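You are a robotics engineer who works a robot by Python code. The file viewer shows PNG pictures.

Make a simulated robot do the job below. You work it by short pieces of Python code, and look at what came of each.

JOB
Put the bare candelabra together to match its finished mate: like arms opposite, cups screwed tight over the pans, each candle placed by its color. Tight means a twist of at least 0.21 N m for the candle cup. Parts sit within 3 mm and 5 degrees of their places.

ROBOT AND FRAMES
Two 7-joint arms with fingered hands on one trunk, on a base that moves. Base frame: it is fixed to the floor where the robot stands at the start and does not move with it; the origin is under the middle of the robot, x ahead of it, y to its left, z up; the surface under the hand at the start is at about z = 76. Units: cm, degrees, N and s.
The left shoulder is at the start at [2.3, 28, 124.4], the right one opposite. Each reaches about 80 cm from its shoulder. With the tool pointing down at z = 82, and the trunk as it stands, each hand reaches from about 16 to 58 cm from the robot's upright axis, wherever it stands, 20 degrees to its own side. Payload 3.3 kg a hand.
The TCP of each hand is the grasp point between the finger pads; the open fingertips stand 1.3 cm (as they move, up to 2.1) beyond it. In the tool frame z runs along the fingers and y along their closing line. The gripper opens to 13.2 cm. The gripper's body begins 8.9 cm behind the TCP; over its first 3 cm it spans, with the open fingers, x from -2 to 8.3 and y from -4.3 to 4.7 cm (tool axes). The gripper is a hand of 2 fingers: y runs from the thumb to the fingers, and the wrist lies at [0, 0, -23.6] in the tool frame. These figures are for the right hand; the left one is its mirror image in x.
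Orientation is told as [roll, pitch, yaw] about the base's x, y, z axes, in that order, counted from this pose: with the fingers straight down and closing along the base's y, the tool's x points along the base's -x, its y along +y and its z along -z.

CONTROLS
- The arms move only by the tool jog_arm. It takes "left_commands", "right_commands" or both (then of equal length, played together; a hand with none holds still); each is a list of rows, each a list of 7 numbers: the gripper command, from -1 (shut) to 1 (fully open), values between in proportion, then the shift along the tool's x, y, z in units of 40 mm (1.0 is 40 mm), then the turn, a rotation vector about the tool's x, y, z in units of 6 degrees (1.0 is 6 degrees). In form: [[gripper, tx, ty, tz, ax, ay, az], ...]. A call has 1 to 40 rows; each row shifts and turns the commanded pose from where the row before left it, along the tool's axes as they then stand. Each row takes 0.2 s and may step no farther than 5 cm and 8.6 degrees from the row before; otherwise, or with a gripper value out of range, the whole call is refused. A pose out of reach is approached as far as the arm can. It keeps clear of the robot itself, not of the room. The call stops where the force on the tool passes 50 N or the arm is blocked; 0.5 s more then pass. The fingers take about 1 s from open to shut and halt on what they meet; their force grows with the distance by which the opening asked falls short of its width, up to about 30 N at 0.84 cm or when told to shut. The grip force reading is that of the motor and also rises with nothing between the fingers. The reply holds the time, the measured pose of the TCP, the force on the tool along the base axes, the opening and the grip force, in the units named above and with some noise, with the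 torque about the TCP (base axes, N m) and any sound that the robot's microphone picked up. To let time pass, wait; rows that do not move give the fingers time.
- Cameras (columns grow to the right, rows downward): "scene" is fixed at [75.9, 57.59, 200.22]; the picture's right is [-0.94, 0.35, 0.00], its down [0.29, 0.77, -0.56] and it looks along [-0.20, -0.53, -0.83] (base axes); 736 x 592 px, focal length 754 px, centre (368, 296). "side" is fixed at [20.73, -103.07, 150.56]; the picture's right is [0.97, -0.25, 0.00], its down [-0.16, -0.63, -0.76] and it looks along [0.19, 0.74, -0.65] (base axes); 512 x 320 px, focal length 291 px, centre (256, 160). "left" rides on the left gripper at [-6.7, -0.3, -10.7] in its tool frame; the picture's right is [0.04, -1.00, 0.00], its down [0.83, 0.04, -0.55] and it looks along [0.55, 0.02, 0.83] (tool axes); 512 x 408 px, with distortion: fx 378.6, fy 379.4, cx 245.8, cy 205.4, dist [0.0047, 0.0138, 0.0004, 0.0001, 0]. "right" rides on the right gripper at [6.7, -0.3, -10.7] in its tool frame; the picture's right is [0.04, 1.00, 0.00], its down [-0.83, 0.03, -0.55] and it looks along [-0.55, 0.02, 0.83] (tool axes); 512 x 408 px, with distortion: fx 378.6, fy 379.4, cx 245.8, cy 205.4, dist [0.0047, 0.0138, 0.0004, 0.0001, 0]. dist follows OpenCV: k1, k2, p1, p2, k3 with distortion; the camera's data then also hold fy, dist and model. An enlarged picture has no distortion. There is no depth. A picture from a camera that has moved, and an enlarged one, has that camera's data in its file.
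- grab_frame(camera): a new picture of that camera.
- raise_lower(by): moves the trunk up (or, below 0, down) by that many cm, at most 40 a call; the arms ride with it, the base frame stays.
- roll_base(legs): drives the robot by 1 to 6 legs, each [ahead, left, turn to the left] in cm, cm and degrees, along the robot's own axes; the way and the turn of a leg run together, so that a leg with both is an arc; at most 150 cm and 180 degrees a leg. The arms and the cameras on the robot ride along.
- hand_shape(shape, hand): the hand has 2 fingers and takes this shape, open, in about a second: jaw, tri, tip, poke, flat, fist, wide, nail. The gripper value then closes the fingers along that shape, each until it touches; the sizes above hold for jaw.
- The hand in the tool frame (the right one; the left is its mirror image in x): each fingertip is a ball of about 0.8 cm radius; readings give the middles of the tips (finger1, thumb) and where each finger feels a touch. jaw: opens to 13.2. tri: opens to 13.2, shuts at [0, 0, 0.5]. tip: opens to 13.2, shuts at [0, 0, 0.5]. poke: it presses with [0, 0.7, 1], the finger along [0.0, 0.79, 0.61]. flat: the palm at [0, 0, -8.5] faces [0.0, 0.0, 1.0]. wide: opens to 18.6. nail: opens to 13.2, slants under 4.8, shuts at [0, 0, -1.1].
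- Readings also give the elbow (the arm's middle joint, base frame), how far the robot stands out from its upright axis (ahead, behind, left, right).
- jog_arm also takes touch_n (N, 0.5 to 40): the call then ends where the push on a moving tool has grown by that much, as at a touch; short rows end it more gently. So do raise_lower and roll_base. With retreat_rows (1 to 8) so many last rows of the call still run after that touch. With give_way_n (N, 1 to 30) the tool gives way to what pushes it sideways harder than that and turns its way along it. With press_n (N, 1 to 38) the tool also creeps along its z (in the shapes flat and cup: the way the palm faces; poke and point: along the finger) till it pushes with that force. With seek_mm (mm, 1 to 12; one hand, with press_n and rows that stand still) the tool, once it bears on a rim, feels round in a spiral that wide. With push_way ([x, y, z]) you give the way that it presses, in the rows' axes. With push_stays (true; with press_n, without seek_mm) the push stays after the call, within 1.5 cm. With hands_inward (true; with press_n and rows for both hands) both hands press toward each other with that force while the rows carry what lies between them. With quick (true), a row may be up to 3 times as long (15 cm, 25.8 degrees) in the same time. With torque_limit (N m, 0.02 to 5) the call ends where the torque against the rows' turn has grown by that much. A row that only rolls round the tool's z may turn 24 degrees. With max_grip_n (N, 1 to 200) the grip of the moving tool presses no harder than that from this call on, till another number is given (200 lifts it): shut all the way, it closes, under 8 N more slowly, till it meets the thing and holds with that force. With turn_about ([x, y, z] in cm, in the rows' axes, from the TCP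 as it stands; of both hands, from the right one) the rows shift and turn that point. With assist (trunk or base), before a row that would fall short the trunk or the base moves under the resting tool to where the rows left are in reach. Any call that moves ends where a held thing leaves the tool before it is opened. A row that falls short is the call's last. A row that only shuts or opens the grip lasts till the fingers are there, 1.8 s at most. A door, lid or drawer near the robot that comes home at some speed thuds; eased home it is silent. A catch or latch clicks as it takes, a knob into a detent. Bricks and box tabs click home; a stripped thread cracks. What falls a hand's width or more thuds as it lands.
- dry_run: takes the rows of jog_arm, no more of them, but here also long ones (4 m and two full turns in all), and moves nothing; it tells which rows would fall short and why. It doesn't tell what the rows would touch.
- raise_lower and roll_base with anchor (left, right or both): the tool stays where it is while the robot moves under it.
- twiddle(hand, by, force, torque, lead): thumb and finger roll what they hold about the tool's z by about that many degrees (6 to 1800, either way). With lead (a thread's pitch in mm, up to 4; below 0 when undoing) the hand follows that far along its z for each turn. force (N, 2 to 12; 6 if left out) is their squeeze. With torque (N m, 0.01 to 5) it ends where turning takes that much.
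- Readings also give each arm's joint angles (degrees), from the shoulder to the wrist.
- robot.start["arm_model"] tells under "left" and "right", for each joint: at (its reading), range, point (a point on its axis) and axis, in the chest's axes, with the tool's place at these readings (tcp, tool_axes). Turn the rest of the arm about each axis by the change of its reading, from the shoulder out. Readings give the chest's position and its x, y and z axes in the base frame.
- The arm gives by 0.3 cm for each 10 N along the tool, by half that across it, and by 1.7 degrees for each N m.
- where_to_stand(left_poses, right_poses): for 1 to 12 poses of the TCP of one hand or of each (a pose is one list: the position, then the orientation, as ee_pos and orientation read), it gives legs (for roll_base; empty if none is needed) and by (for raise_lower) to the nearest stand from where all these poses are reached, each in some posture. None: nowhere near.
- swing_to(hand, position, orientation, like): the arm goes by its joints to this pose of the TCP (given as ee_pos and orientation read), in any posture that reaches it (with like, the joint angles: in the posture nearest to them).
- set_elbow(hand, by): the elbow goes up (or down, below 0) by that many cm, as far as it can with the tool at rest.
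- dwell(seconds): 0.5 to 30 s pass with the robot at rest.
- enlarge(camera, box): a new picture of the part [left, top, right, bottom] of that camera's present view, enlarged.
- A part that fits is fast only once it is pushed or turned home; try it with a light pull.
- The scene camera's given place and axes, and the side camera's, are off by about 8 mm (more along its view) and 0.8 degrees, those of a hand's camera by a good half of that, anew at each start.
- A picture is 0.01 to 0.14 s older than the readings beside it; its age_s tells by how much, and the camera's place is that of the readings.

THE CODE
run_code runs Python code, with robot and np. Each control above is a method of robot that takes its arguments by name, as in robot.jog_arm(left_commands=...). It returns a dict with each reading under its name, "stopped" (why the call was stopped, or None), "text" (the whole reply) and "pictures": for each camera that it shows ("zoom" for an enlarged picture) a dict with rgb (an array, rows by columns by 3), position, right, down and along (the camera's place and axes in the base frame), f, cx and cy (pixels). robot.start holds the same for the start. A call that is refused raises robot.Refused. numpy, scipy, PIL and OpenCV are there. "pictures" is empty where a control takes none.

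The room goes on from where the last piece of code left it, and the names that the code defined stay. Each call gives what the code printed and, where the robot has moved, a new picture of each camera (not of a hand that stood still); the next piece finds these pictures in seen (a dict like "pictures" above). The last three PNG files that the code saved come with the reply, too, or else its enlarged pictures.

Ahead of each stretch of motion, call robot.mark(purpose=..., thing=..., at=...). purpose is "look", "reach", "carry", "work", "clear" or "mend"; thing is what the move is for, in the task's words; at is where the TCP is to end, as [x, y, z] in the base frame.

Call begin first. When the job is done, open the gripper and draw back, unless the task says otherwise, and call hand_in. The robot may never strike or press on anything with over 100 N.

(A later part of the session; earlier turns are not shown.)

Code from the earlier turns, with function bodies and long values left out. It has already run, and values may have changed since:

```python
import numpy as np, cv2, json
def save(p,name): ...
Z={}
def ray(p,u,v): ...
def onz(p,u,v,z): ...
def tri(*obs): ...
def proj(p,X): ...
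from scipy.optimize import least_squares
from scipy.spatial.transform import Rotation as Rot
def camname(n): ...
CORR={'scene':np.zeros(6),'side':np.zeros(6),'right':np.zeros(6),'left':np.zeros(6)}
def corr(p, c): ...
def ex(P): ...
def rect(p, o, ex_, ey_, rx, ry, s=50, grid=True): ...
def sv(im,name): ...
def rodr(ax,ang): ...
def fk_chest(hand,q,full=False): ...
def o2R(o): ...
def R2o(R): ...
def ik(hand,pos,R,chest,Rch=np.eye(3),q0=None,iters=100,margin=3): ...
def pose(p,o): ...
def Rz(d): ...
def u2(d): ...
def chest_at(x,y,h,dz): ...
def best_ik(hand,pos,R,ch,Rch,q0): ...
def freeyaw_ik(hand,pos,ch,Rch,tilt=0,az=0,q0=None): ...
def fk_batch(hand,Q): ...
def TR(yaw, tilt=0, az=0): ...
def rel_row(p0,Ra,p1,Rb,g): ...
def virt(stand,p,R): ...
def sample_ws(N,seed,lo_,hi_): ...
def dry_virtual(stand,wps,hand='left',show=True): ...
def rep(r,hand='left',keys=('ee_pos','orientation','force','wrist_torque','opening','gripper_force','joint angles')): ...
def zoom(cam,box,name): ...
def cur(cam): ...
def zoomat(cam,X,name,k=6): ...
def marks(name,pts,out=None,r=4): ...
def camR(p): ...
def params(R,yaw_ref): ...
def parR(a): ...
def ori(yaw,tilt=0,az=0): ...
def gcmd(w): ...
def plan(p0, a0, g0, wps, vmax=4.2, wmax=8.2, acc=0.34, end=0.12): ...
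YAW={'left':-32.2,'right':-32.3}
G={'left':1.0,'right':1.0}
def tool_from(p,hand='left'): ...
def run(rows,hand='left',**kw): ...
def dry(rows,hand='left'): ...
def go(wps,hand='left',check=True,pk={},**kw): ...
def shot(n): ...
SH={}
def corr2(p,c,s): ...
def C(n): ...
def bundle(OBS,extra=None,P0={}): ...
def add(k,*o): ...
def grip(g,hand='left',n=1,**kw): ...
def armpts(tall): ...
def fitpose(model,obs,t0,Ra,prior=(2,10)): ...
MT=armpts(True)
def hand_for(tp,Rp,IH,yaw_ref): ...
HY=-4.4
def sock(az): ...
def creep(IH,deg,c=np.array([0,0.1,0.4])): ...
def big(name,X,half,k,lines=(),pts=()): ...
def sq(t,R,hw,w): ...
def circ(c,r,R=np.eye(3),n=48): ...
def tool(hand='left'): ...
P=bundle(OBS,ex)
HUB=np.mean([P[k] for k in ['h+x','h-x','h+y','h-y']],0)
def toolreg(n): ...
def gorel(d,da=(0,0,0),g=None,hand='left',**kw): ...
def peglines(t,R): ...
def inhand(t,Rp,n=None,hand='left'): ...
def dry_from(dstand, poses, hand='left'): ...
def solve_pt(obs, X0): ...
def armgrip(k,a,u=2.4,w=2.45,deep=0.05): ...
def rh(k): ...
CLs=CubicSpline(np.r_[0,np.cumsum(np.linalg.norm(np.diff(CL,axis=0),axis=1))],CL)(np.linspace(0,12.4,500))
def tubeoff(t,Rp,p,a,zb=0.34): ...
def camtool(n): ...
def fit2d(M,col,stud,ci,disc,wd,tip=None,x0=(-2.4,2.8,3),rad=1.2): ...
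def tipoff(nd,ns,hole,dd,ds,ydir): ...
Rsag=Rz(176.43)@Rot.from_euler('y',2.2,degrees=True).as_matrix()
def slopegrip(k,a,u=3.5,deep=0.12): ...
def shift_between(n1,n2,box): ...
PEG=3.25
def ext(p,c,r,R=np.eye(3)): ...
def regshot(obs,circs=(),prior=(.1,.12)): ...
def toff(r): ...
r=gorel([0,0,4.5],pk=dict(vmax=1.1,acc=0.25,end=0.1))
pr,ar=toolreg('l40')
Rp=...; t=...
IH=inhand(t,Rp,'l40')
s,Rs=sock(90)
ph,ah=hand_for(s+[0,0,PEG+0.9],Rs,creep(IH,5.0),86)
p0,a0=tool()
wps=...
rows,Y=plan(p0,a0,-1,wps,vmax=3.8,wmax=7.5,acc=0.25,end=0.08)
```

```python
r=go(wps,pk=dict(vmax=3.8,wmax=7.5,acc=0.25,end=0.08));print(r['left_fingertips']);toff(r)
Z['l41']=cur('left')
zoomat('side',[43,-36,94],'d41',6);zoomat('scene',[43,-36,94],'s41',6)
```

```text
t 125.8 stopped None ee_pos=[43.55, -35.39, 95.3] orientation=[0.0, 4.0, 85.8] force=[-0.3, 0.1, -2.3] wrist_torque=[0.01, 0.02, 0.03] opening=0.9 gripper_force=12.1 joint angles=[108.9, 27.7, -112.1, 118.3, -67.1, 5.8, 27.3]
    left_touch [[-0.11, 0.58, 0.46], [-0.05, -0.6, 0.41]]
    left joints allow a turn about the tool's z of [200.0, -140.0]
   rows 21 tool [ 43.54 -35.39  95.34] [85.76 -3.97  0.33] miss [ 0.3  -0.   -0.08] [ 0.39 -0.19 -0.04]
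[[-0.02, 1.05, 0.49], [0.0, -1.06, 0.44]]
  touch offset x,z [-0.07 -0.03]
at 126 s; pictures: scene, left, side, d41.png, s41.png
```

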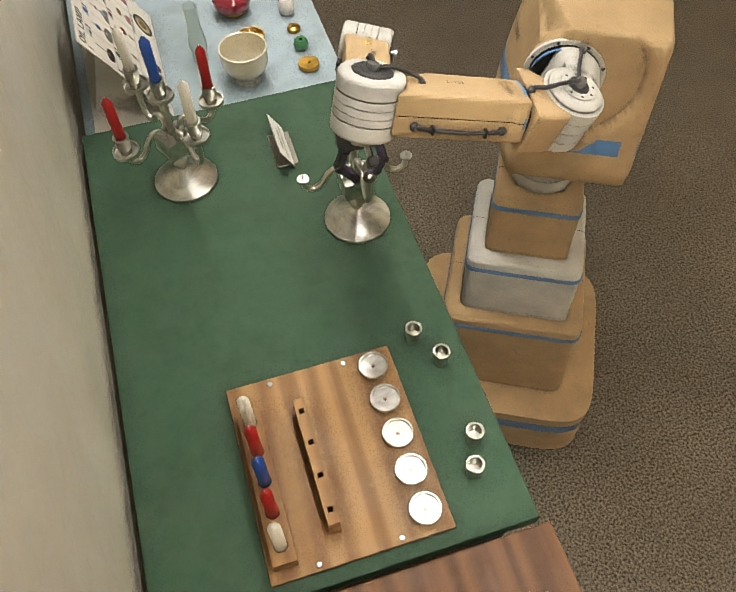

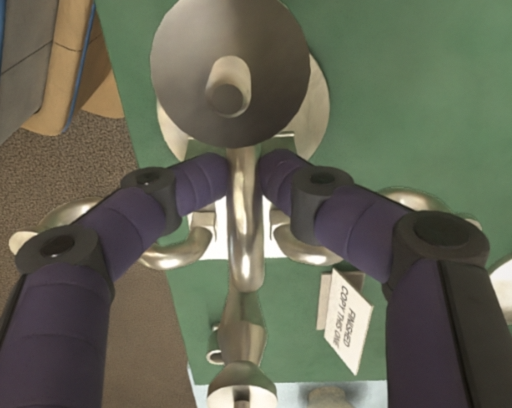

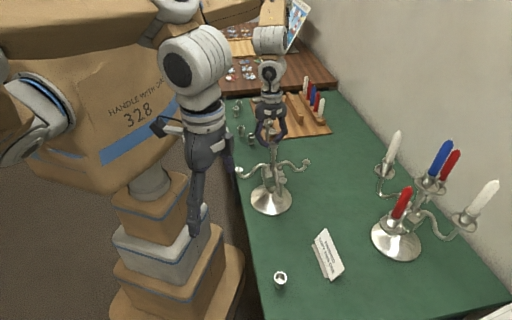

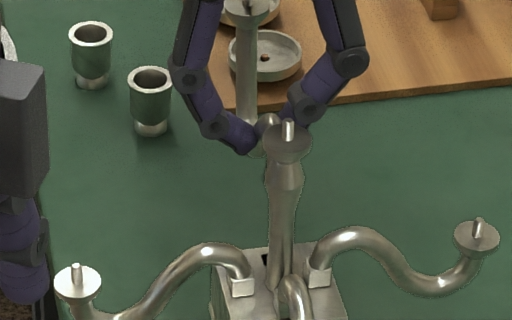

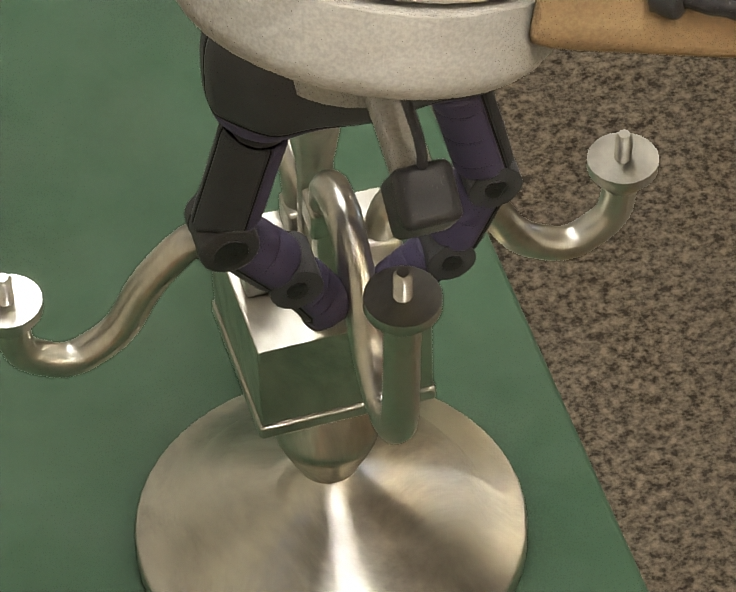

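```python
zoom('left',[130,0,330,160],'l41_s');zoom('left',[175,190,315,300],'l41_h');zoom('left',[195,335,295,408],'l41_c')
sv(np.hstack([Z[k]['rgb'] for k in ['l41_s','l41_h','l41_c']]).astype(np.uint8),'cmp')
up=lambda n,b,k=5:cv2.resize(np.asarray(Z[n]['rgb']).astype(np.uint8)[b[1]:b[3],b[0]:b[2]],None,fx=k,fy=k,interpolation=cv2.INTER_CUBIC)
sv(np.hstack([up(n,(210,190,285,300)) for n in ['l39','l40','l41']]),'cmp2')
zoomat('side',[43,-33,99],'d41b',6)
```

```text
at 126 s; pictures: cmp.png, cmp2.png, d41b.png
```

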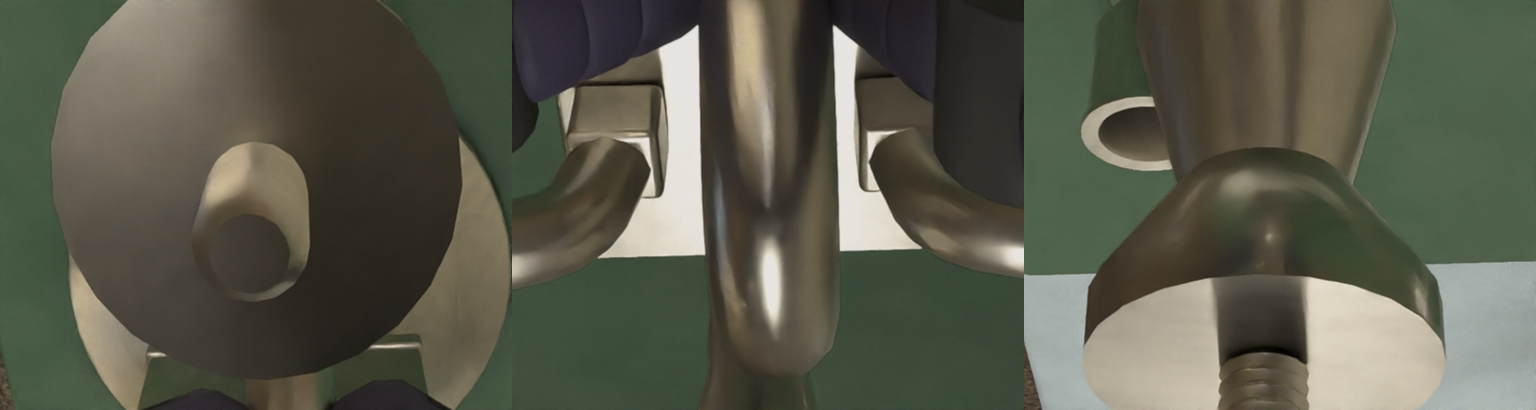

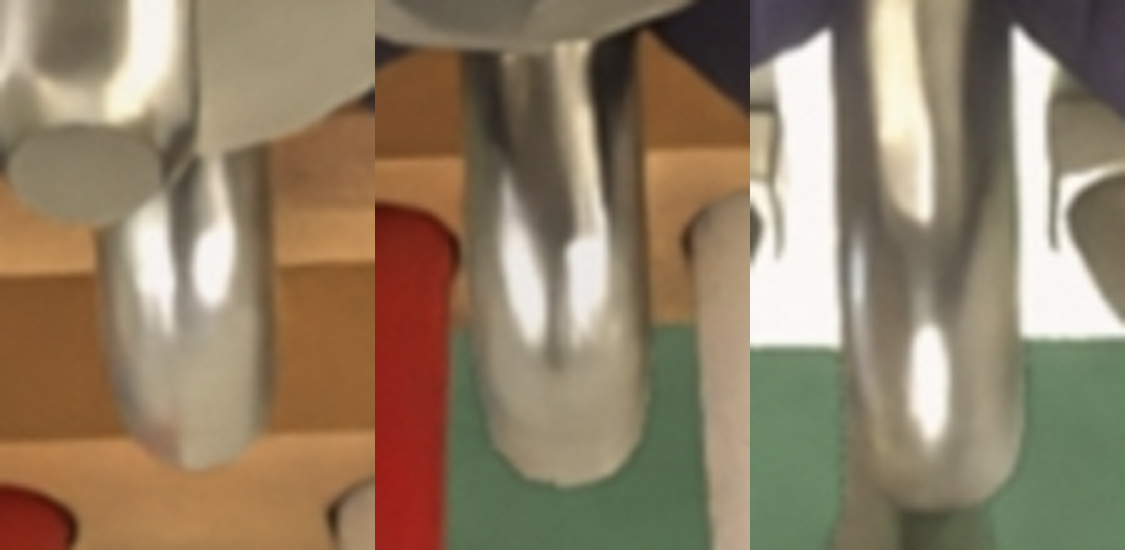

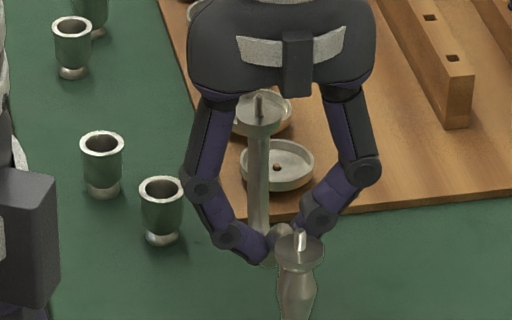

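```python
def humpfeat(p,t,R):
    W=t+np.c_[CLs[:260,0],np.zeros(260),CLs[:260,1]]@R.T;q=proj(p,W);z=(W-p['position'])@p['along'];rr=0.53*p['f']/z*np.sqrt(1+((q[:,1]-p['cy'])/p['f'])**2)
    i=np.argmax(q[:,1]+rr);j=i+np.argmin(np.abs(q[i:,1]-240))
    return np.array([q[i,1]+rr[i],q[j,0]])
def feats(ns,nf,t,R,s_=None):
    cs=corr2(Z[ns],CORR['left'],s_);cf=corr2(Z[nf],CORR['left'],s_)
    return np.r_[proj(cs,t+R@MT['tip']),ext(cs,t+R@MT['disc'],1.19,R)[[0,1,3]],humpfeat(cf,t,R)]
t40,R40=t.copy(),Rp.copy()
b40=feats('l40_s','l40',t40,R40,SH['l40'])-np.array([278,306,75,490,346,287.4,246.8]);print('bias',b40)
gpart=R40.T@(pr+parR(ar)@np.array([-0.13,0,0.33])-t40);gtool=np.array([-0.13,0,0.33])
pt,Rt=tool_from(Z['l41']);IHp=creep(IH,9)
def f(x,rep=False):
    s_=x[:6];p_,R_=tool_from(corr2(Z['l41'],np.zeros(6),s_))
    R=Rot.from_rotvec(np.radians(x[9:])).as_matrix()@R_@IHp[1];t=p_+R_@IHp[0]+x[6:9]
    r=[(feats('l41_s','l41',t,R,s_)-b40-[250,253,52,461,378,291.4,245.8])/[3,3,2,2,3,0.6,0.5]]
    r.append((R_.T@(t+R@gpart-p_)-gtool)/0.06)
    for k,n,u,v in [('tip','s41',403,271),('disc','s41',403,295),('tip','d41b',259,96),('disc','d41b',258,108)]: r.append(proj(C(n),t+R@MT[k])-[u,v])
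    r.append((ext(corr2(Z['l41_c'],CORR['left'],s_),P['disc0'],1.19)[:3]-[59,422,276])/4)
    ch=corr2(Z['l41_h'],CORR['left'],s_);e=proj(ch,np.array([P['hub--'],P['hub+-']]))
    r.append((np.interp([95,410],e[:,0],e[:,1])-[257,249])/2)
    r.append([(proj(ch,HUB+[0,0,0.3])[0]-248)/3])
    r+=[s_[:3]/0.1,s_[3:]/0.12,x[9:]/[10,2,2]]
    if rep:
        print([np.round(a,1) for a in r]);return t,R,p_,R_
    return np.concatenate(r)
so=least_squares(f,np.zeros(12));t,Rp,p_,R_=f(so.x,True);SH['l41']=so.x[:6]
print(so.x,Rot.from_matrix(Rp).as_euler('ZYX',degrees=True),'tip-hole',t+Rp@[0,0,-PEG]-s)
cov=np.linalg.inv(so.jac.T@so.jac);print(np.sqrt(np.diag(cov)))
def armlines(t,R,tall=True):
    W=t+np.c_[CLs[::10,0],np.zeros(50),CLs[::10,1]]@R.T
    return peglines(t,R)+[(W+0.53*R[:,1],(0,255,0)),(W-0.53*R[:,1],(0,255,0)),(sq(t,R,0.58,1.2),(255,0,0))]
L=armlines(t,Rp)+[(sq(s,Rs,.46,0),(0,255,255))]
sv(np.hstack([big('d41',s+[0,0,3.5],75,4,L),big('s41',s+[0,0,2.5],100,3,L)]),'ov')
sv(np.hstack([big('d41',s+[0,0,3.5],75,4),big('s41',s+[0,0,2.5],100,3)]),'ov0')
```

```text
bias [ 0.53 -1.41  1.49 -1.24 -4.35 -4.62 -0.82]
[array([-0.3,  0.9, -1.8,  1.8,  0.7,  0.3,  0. ]), array([-1.9,  0.1, -0.4]), array([0.2, 1.4]), array([0.3, 1.3]), array([ 0.4, -1.1]), array([1. , 4.4]), array([ 0.5, -0.2, -3.4]), array([0.6, 0.5]), array([0.5]), array([0.1, 1.2, 0.6]), array([ 1.6, -0.5,  0.6]), array([ 0.2, -0.1, -0.3])]
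[ 0.01  0.12  0.06  0.19 -0.05  0.07 -0.03  0.13 -0.09  1.79 -0.27 -0.53] [85.47  2.17 -0.16] tip-hole [0.29 0.32 1.1 ]
[0.02 0.03 0.03 0.08 0.11 0.09 0.02 0.02 0.02 0.17 0.6  0.36]
at 126 s; pictures: ov.png, ov0.png
```

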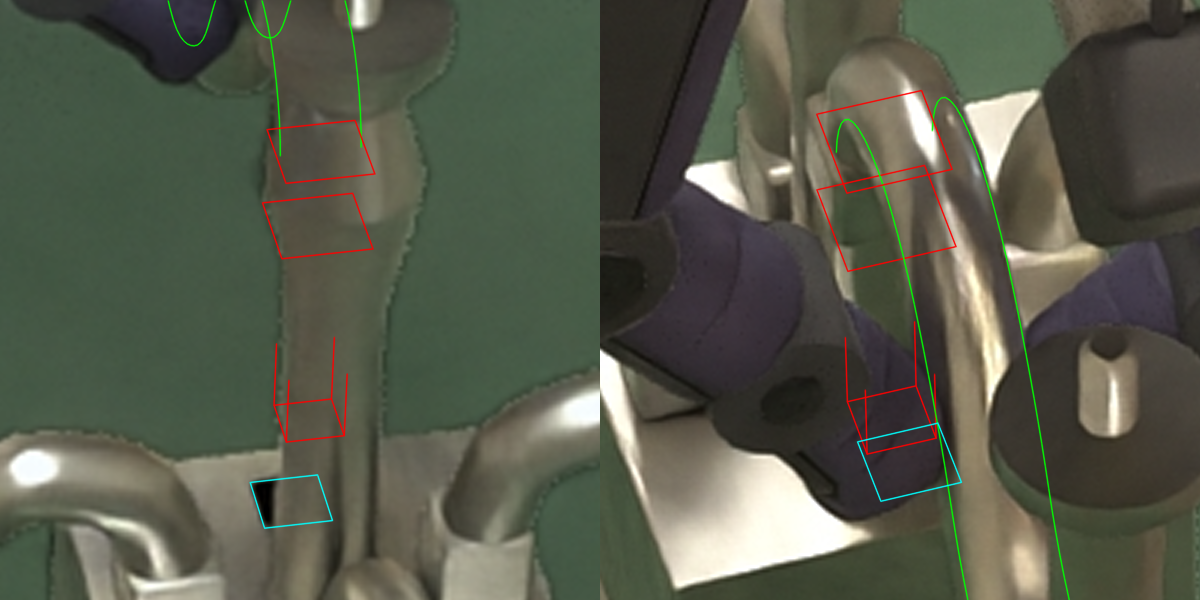

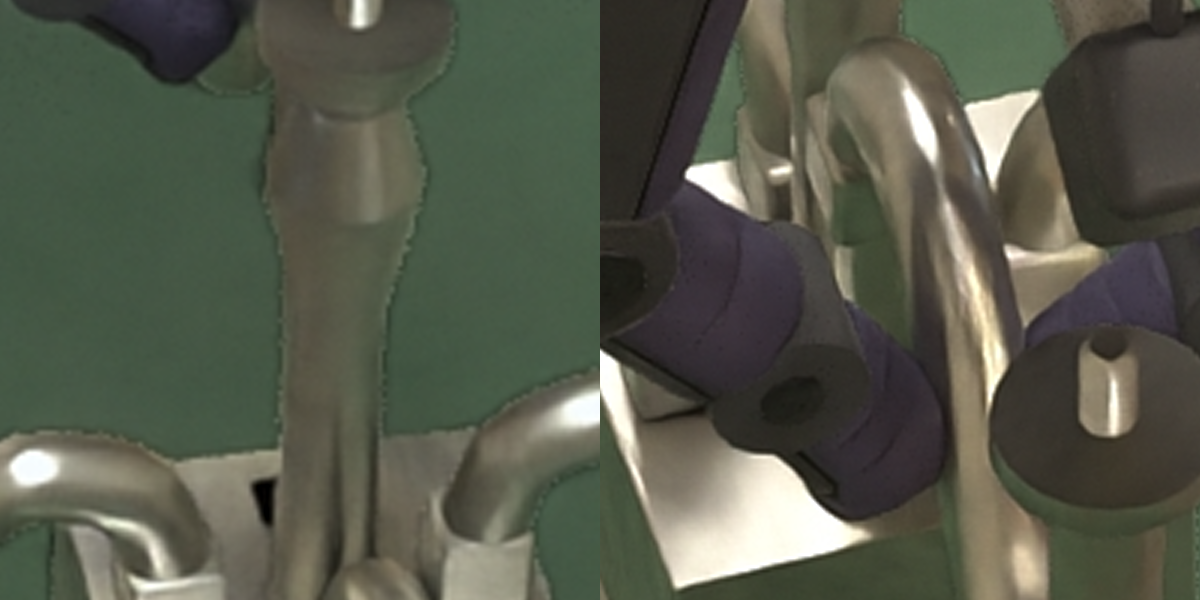

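```python
def unbig(name,X,half,k,x,y):
    u,v=proj(C(name),X);return int(u-half)+x/k,int(v-half)+y/k
EX=[(k,'s41',*unbig('s41',s+[0,0,2.5],100,3,x-600,y)) for k,x,y in [('co-',835,183),('bo-',837,246),('ci-',809,99)]]
f0=f
def f1(x):
    r=f0(x);s_=x[:6];p_,R_=tool_from(corr2(Z['l41'],np.zeros(6),s_))
    R=Rot.from_rotvec(np.radians(x[9:])).as_matrix()@R_@IHp[1];t=p_+R_@IHp[0]+x[6:9]
    return np.r_[r,np.concatenate([proj(C(n),t+R@MT[k])-[u,v] for k,n,u,v in EX])]
so=least_squares(f1,so.x,loss='soft_l1',f_scale=1.5);t,Rp,p_,R_=f0(so.x,True);SH['l41']=so.x[:6];print(so.fun[-6:])
print(so.x,Rot.from_matrix(Rp).as_euler('ZYX',degrees=True),'tip-hole',t+Rp@[0,0,-PEG]-s)
IH=(R_.T@(t-p_),R_.T@Rp);ar=params(R_,86)
ph,ah=hand_for(s+[0,0,PEG+0.4],Rs,creep(IH,1.0),86);print(ph-p_,ah-ar)
```

```text
[array([-1.1,  0. , -0.6,  0.6,  0.6,  3.4,  1.5]), array([-0.6, -0.5, -0.2]), array([-0.1,  0.7]), array([-0.4,  0.4]), array([0.5, 0.4]), array([1.2, 6. ]), array([ 0. , -0.4, -4.8]), array([-0.5, -0.7]), array([0.1]), array([0.1, 0.6, 0.6]), array([ 2. , -1. ,  0.7]), array([ 0.1, -0.4, -0.3])]
[ 1.49 -0.55  1.11  1.19  0.31  1.35]
[ 0.01  0.06  0.06  0.24 -0.12  0.09  0.01  0.04 -0.05  1.11 -0.72 -0.53] [85.46  2.76 -0.72] tip-hole [0.37 0.14 1.15]
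[-0.33 -0.36 -0.56] [0.15 3.8  0.42]
at 126 s; pictures: none, as the robot has not moved
```

```python
r=gorel(ph-p_,ah-ar,pk=dict(vmax=0.4,wmax=1.6,acc=0.3,end=0.1));print(r['left_fingertips']);toff(r)
Z['l42']=cur('left')
zoom('left',[130,0,330,160],'l42_s');zoom('left',[175,190,315,300],'l42_h');zoom('left',[195,335,295,408],'l42_c')
sv(np.hstack([Z[k]['rgb'] for k in ['l42_s','l42_h','l42_c']]).astype(np.uint8),'cmp')
zoomat('side',[43,-36,95],'d42',6);zoomat('scene',[43,-36,94],'s42',6)
p0,a0=tool();R_=parR(a0);IHc=creep(IH,1.0);t,Rp=p0+R_@IHc[0],R_@IHc[1]
L=armlines(t,Rp)+[(sq(s,Rs,.46,0),(0,255,255))]
sv(np.vstack([np.hstack([big('d42',s+[0,0,2.5],60,5,LL),big('s42',s+[0,0,2.5],100,3,LL)]) for LL in (L,[])]),'ov')
```

```text
t 127.4 stopped None ee_pos=[43.23, -35.75, 94.74] orientation=[0.5, -0.1, 85.8] force=[0.2, 0.5, -0.8] wrist_torque=[-0.03, -0.02, 0.05] opening=0.9 gripper_force=11.6 joint angles=[108.1, 22.5, -112.6, 113.7, -69.1, 8.8, 27.6]
    left_touch [[-0.11, 0.55, 0.34], [-0.09, -0.6, 0.36]]
    left joints allow a turn about the tool's z of [200.0, -140.0]
   rows 6 tool [ 43.24 -35.74  94.71] [85.81  0.16  0.5 ] miss [ 0.04  0.01 -0.07] [-0.1   0.32 -0.25]
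[[-0.02, 1.05, 0.49], [0.0, -1.06, 0.44]]
  touch offset x,z [-0.09 -0.11]
at 127 s; pictures: scene, left, side, d42.png, s42.png, ov.png
```

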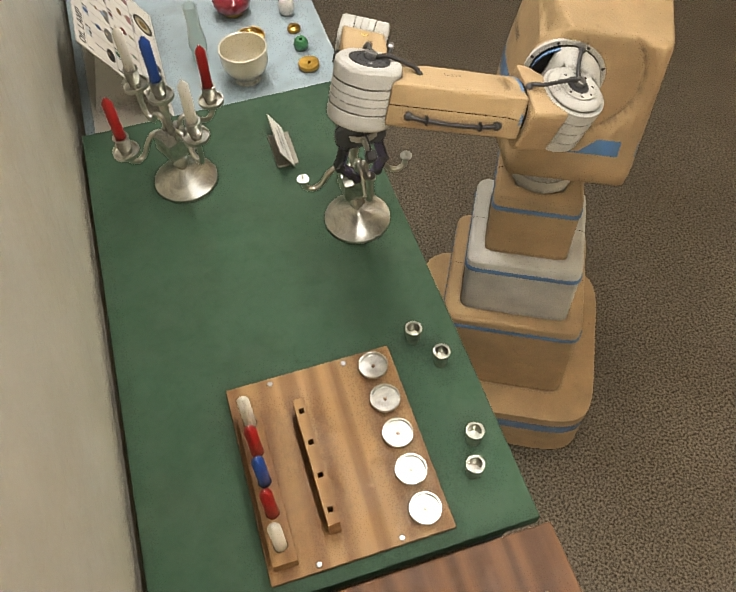

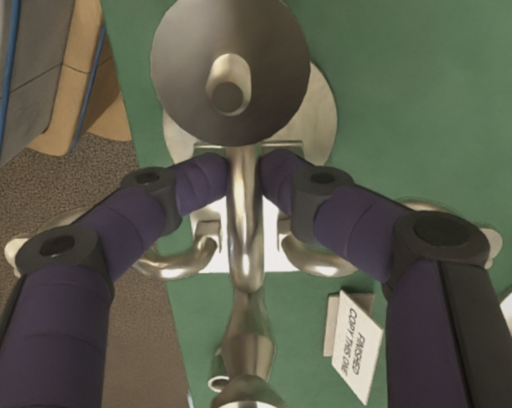

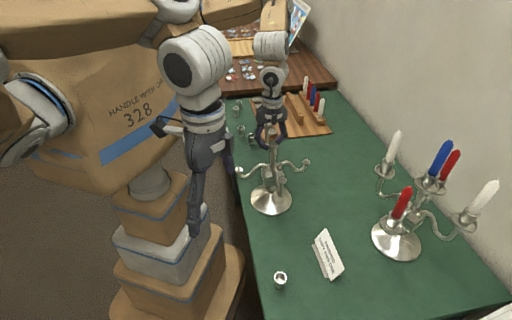

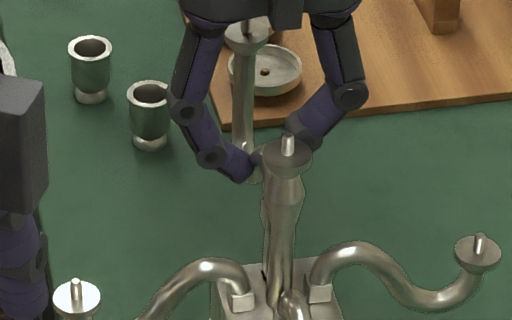

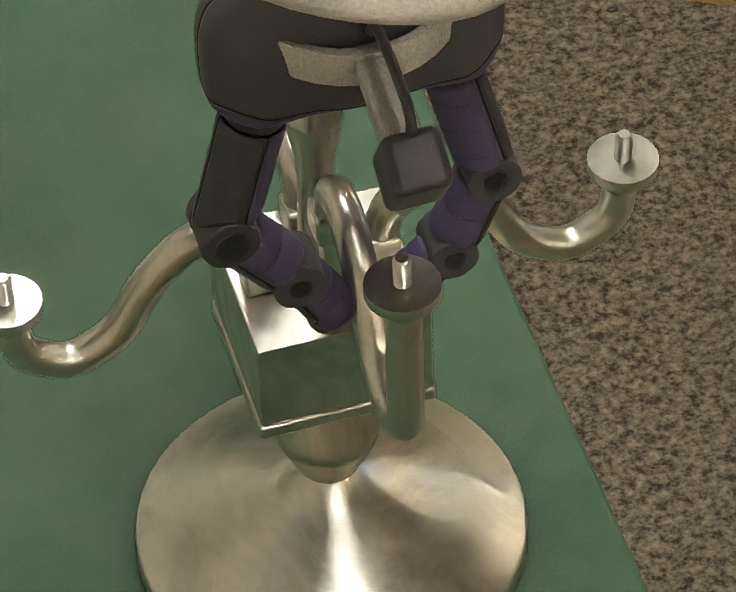

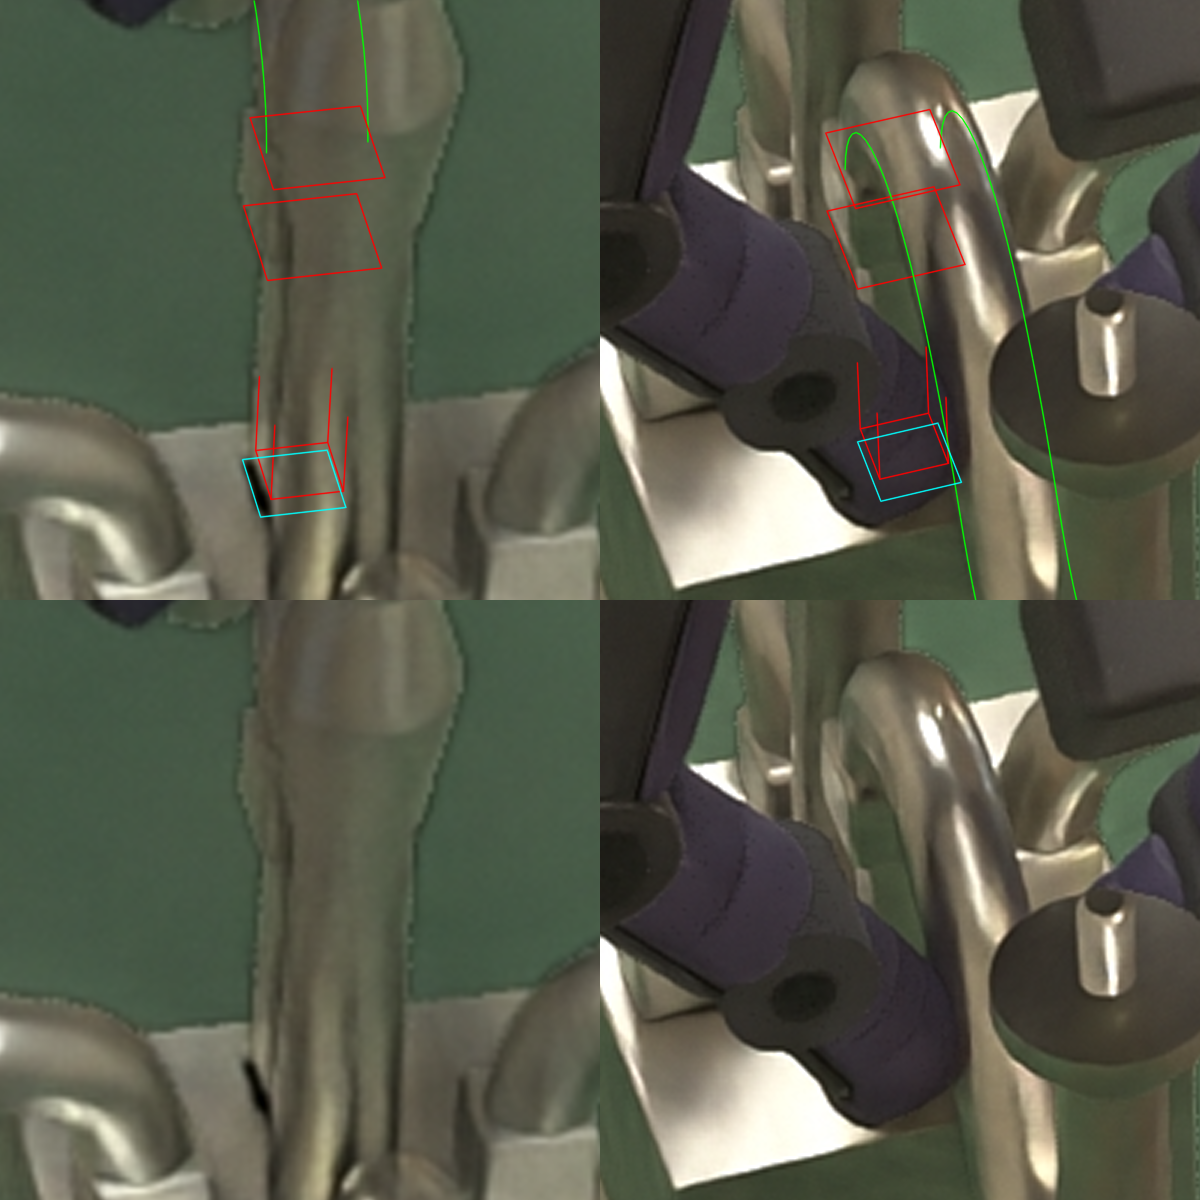

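```python
off=t+Rp@[0,0,-PEG]-s;print(off,Rot.from_matrix(Rp).as_euler('ZYX',degrees=True))
r=go([(p0+[-off[0]*0.7,-off[1]*0.7,-0.35],None),(p0+[-off[0]*0.7,-off[1]*0.7,-1.5],None)],pk=dict(vmax=0.35,acc=0.3),touch_n=2.2,check=False);print(r['left_fingertips']);toff(r)
Z['l43']=cur('left');print(shift_between('l42','l43',(200,50,255,120)))
zoomat('side',[43,-36,95],'d43',6);zoomat('scene',[43,-36,94],'s43',6)
sv(np.hstack([big('d43',s+[0,0,2.5],60,5),big('s43',s+[0,0,2.5],100,3)]),'ov')
```

```text
[ 0.03 -0.05  0.22] [85.46 -0.07 -0.16]
t 129.4 stopped None ee_pos=[43.28, -35.77, 93.3] orientation=[0.5, -0.2, 85.8] force=[0.5, 0.0, -0.8] wrist_torque=[0.01, 0.02, -0.05] opening=0.91 gripper_force=12.0 joint angles=[106.1, 22.3, -113.5, 112.9, -68.3, 6.7, 27.0]
    left_touch [[-0.12, 0.53, 0.48], [-0.13, -0.63, 0.37]]
    left joints allow a turn about the tool's z of [200.0, -150.0]
   rows 8 tool [ 43.27 -35.73  93.31] [85.82  0.17  0.57] miss [ 0.05 -0.03  0.1 ] [0.02 0.01 0.07]
[[-0.02, 1.05, 0.49], [0.0, -1.06, 0.44]]
  touch offset x,z [-0.11 -0.04]
(array([0.67, 0.  ]), 0.99)
at 129 s; pictures: scene, left, side, d43.png, s43.png, ov.png
```

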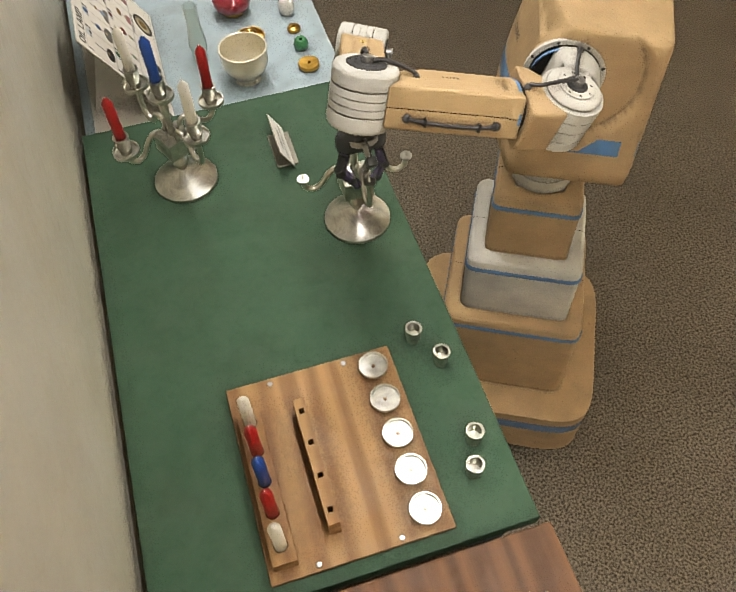

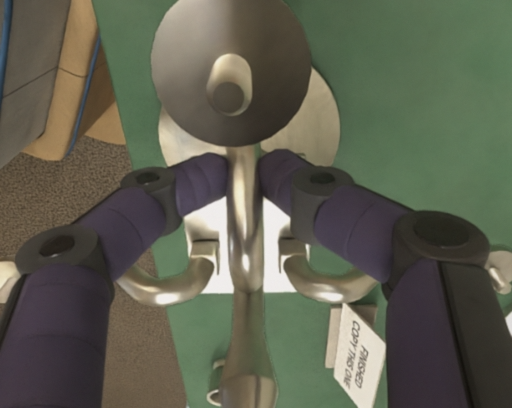

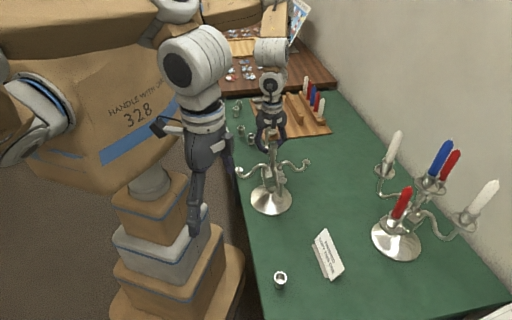

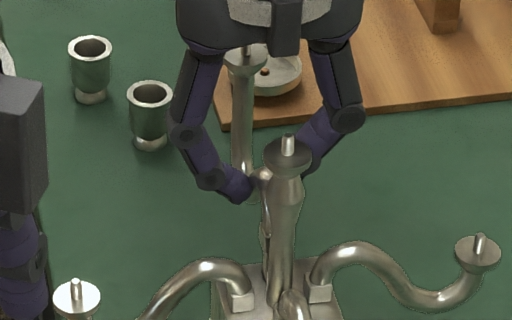

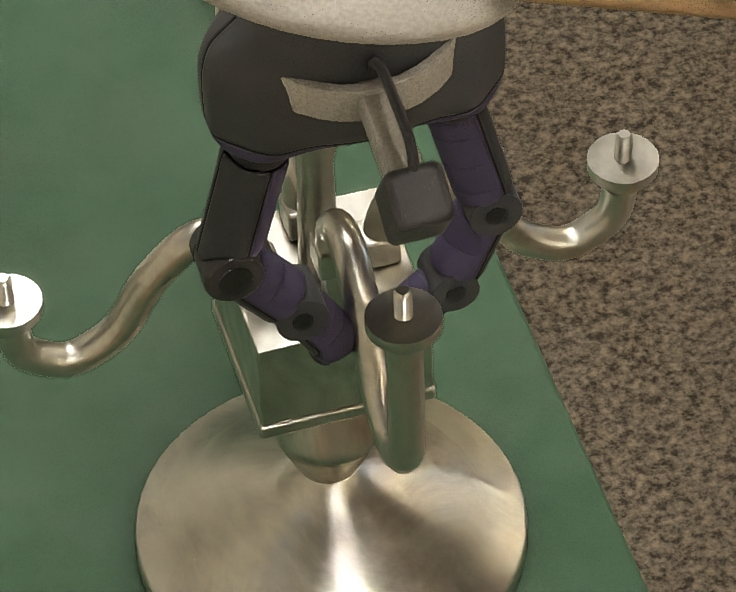

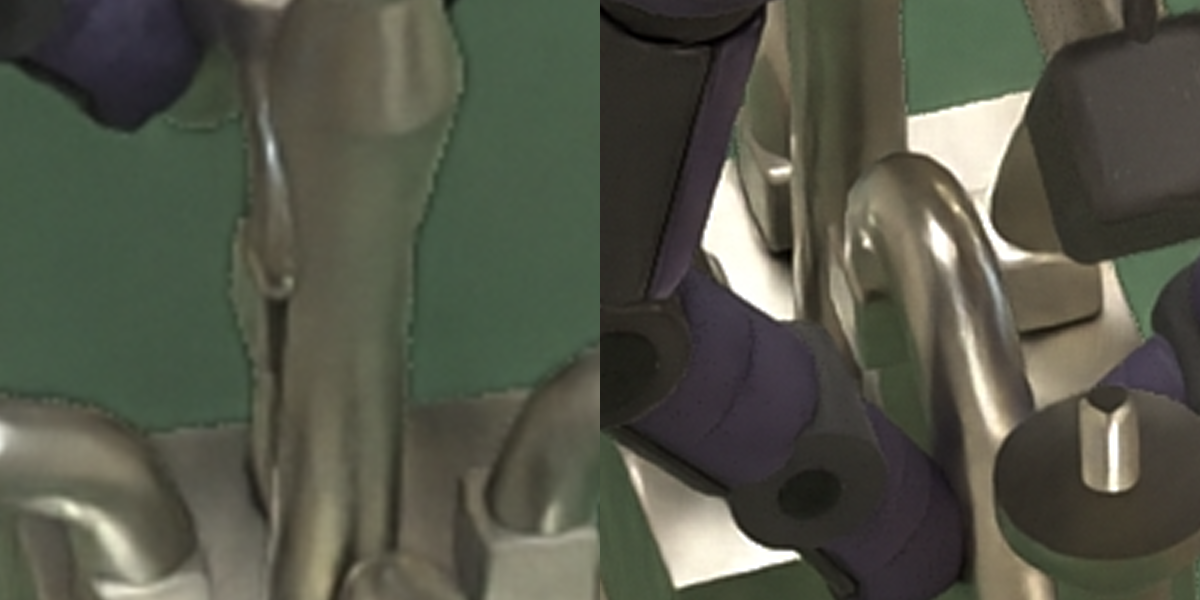

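```python
import inspect
print(tool('left'), YAW, G)
```

```text
(array([ 43.27, -35.73,  93.31]), array([85.82,  0.17,  0.57])) {'left': np.float64(85.82474873112419), 'right': -32.3} {'left': -1.0, 'right': 1.0}
at 129 s; pictures: none, as the robot has not moved
```

```python
p,a=tool('left')
robot.mark(purpose="carry",thing="tall arm into the +y socket",at=[float(p[0]),float(p[1]),91.1])
r=gorel([0,0,-2.3],pk=dict(vmax=0.5),touch_n=3)
toff(r)
D4=np.array([43.6,-30.8,95.9])
zoomat('scene',[43.2,-35,93],'s44');zoomat('side',[43.2,-35,93],'d44')
```

```text
t 131.8 stopped stopped in row 8 (left hand): the force on the tool changed by as much as was asked; the commanded pose now lies on the row's line, as far along as the tool got ee_pos=[43.39, -35.75, 91.05] orientation=[0.5, -0.2, 85.9] force=[-0.1, 0.2, -1.2] wrist_torque=[0.0, -0.02, 0.0] opening=0.92 gripper_force=11.9 joint angles=[103.6, 21.3, -116.0, 111.4, -65.9, 4.0, 26.2]
    left_touch [[-0.17, 0.59, 0.37], [-0.07, -0.62, 0.34]]
    left joints allow a turn about the tool's z of [200.0, -150.0]
    stopped in row 8 (left hand) the force on the tool changed by as much as was asked; the commanded pose now lies on the row's line, as far along as the tool got
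   rows 8 tool [ 43.33 -35.72  91.12] [85.89  0.2   0.53] miss [0.06 0.01 0.11] [ 0.06  0.03 -0.04]
  touch offset x,z [-0.11 -0.11]
at 132 s; pictures: scene, left, side, s44.png, d44.png
```

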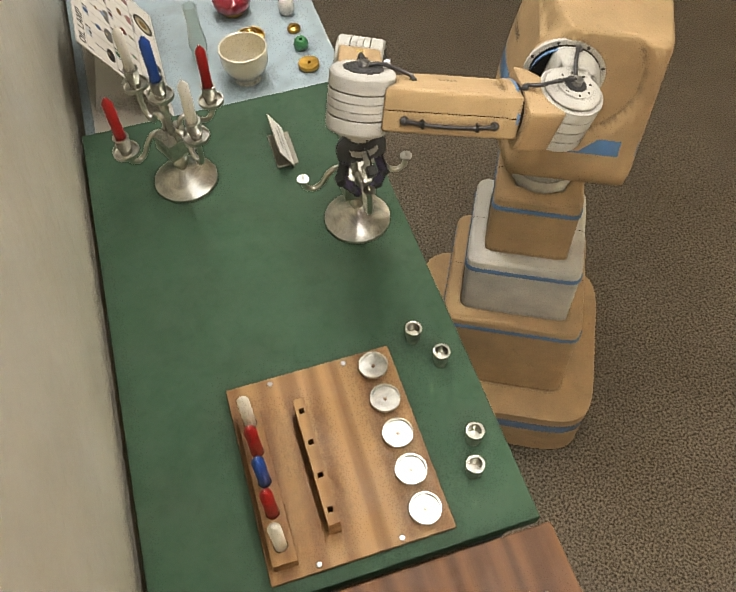

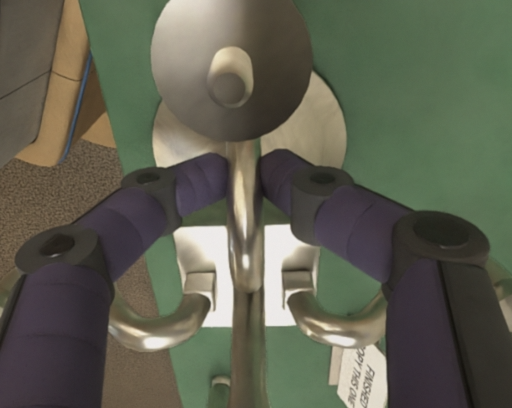

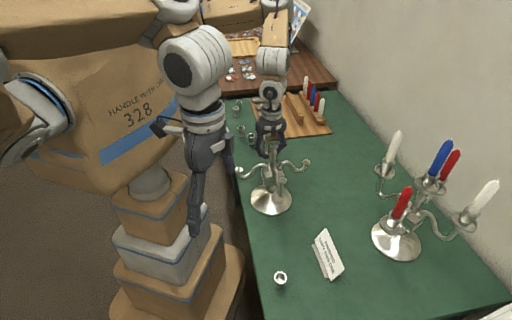

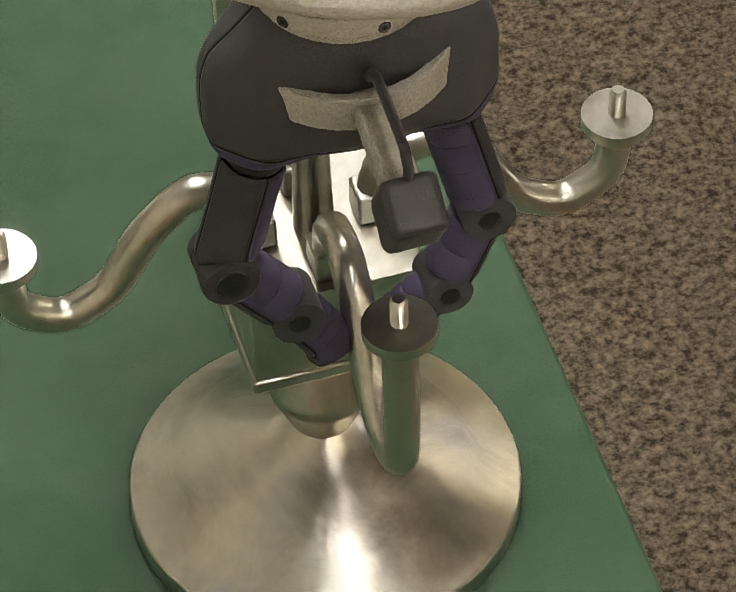

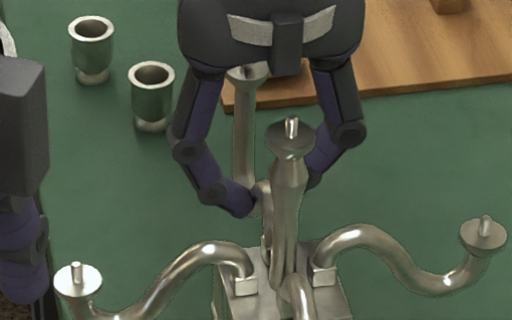

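```python
D4=HUB+np.r_[(10.59*u2(HY+90))[:2],0];D4[2]=95.93
print(D4)
Ds={'0':np.array([42.81,-41.37,99.52]),'-y':np.array([42.01,-51.94,95.93]),'+x':np.array([53.36,-42.16,91.79]),'-x':np.array([32.29,-40.61,91.78])}
L=lambda c:[(circ(c,1.19),(255,0,0)),([c,c+[0,0,1.1]],(255,0,0))]
ims=[big('s44',D4,60,4,L(D4)),big('s44',Ds['-x'],60,4,L(Ds['-x'])),big('d44',D4,40,6,L(D4)),big('d44',Ds['-x'],40,6,L(Ds['-x'])),big('d44',Ds['0'],40,6,L(Ds['0'])),big('d44',Ds['+x'],40,6,L(Ds['+x']))]
sv(np.vstack([np.hstack(ims[:3]),np.hstack(ims[3:])]),'o.png')
```

```text
[ 43.63 -30.82  95.93]
at 132 s; pictures: o.png.png
```

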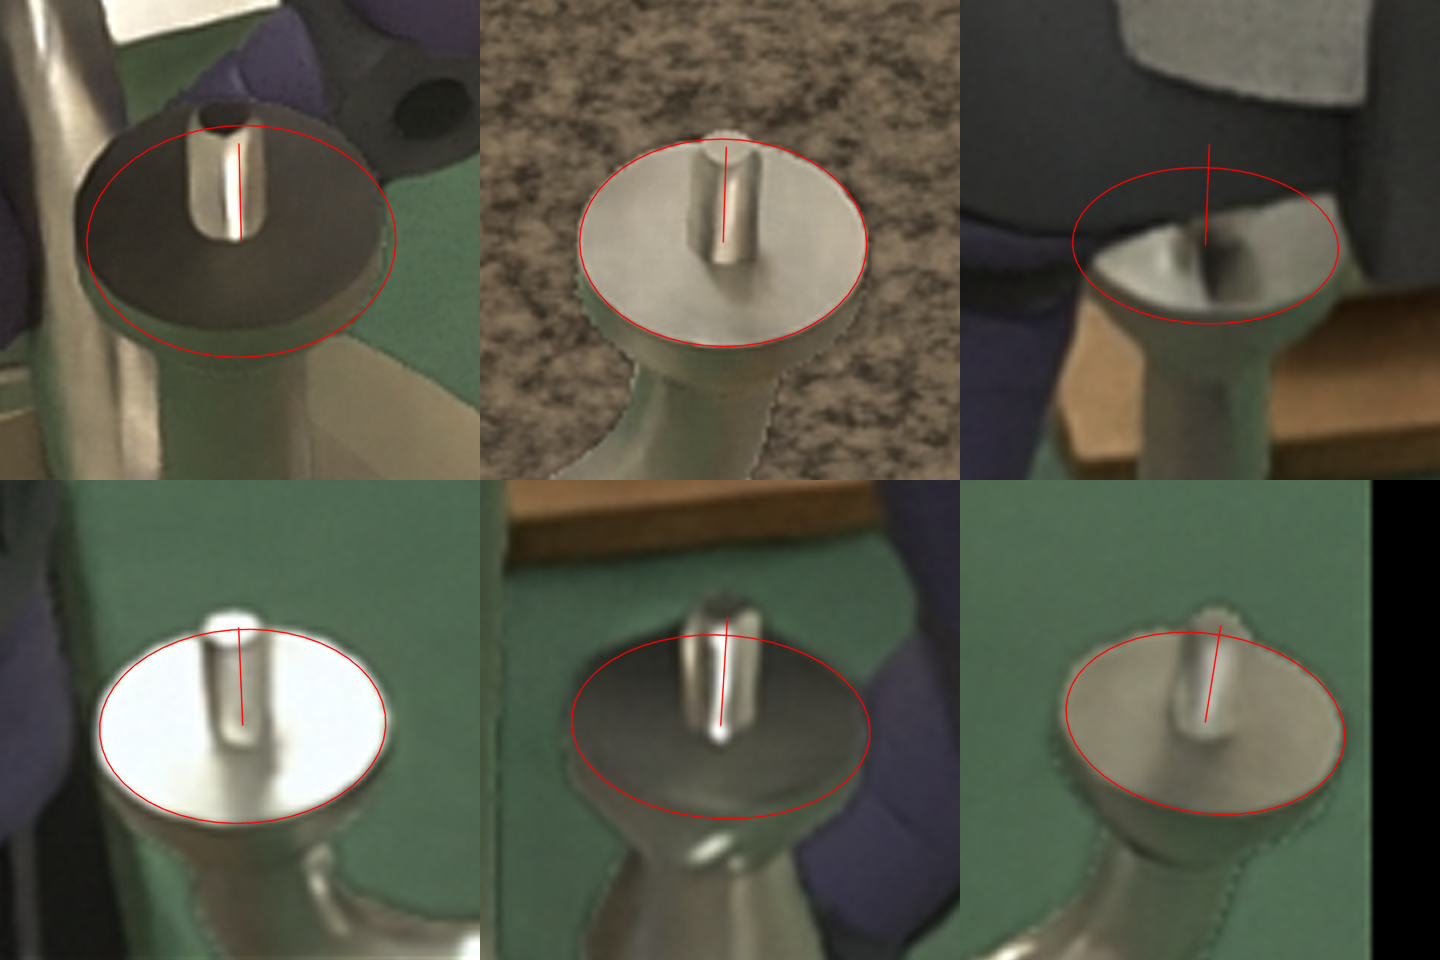

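```python
s,Rs=sock(90);hp=s+1.25*Rs[:,0]
p,a=tool('left')
robot.mark(purpose="work",thing="press the tall arm home in the +y socket",at=[float(hp[0]),float(hp[1]),94.0])
r=grip(gcmd(2.0))
r=go([([p[0]-0.05,p[1]-0.6,93.0],ori(85.6),gcmd(2.0)),([hp[0]+0.03,hp[1]+0.4,95.1],ori(85.6),gcmd(1.9)),([hp[0],hp[1],95.5],ori(85.6),gcmd(1.2))],pk=dict(vmax=1.6))
r=grip(-1)
zoomat('scene',[43.2,-35,93],'s45');zoomat('side',[43.2,-37,93],'d45')
```

```text
t 133.1 stopped None ee_pos=[43.27, -35.7, 91.15] orientation=[0.5, -0.2, 85.9] force=[-0.2, -0.2, -0.3] wrist_torque=[0.01, 0.01, -0.02] opening=2.02 gripper_force=0.1 joint angles=[103.6, 21.4, -116.0, 111.7, -65.9, 3.9, 26.4]
    left_mean force [0.16, 0.21, -0.22]
    right_mean force [0.31, 0.15, -0.04]
    left joints allow a turn about the tool's z of [200.0, -150.0]
t 134.9 stopped None ee_pos=[43.04, -38.13, 95.57] orientation=[0.1, -0.1, 85.9] force=[0.7, 0.0, 0.5] wrist_torque=[0.0, 0.0, -0.02] opening=1.31 gripper_force=0.0 joint angles=[108.7, 18.1, -111.7, 109.2, -69.4, 10.8, 27.9]
    left joints allow a turn about the tool's z of [210.0, -140.0]
   rows 7 tool [ 43.01 -38.14  95.57] [85.9   0.08  0.13] miss [-0.06  0.01  0.07] [0.3  0.08 0.13]
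t 135.8 stopped None ee_pos=[43.04, -38.12, 95.55] orientation=[0.1, -0.1, 85.9] force=[-0.2, -0.2, -0.3] wrist_torque=[0.01, 0.02, -0.01] opening=0.0 gripper_force=11.9 joint angles=[108.6, 18.2, -111.8, 109.3, -69.4, 10.8, 27.9]
    left_mean force [-0.06, -0.07, -0.24]
    right_mean force [0.1, -0.2, -0.03]
    left joints allow a turn about the tool's z of [210.0, -140.0]
at 136 s; pictures: scene, left, side, s45.png, d45.png
```

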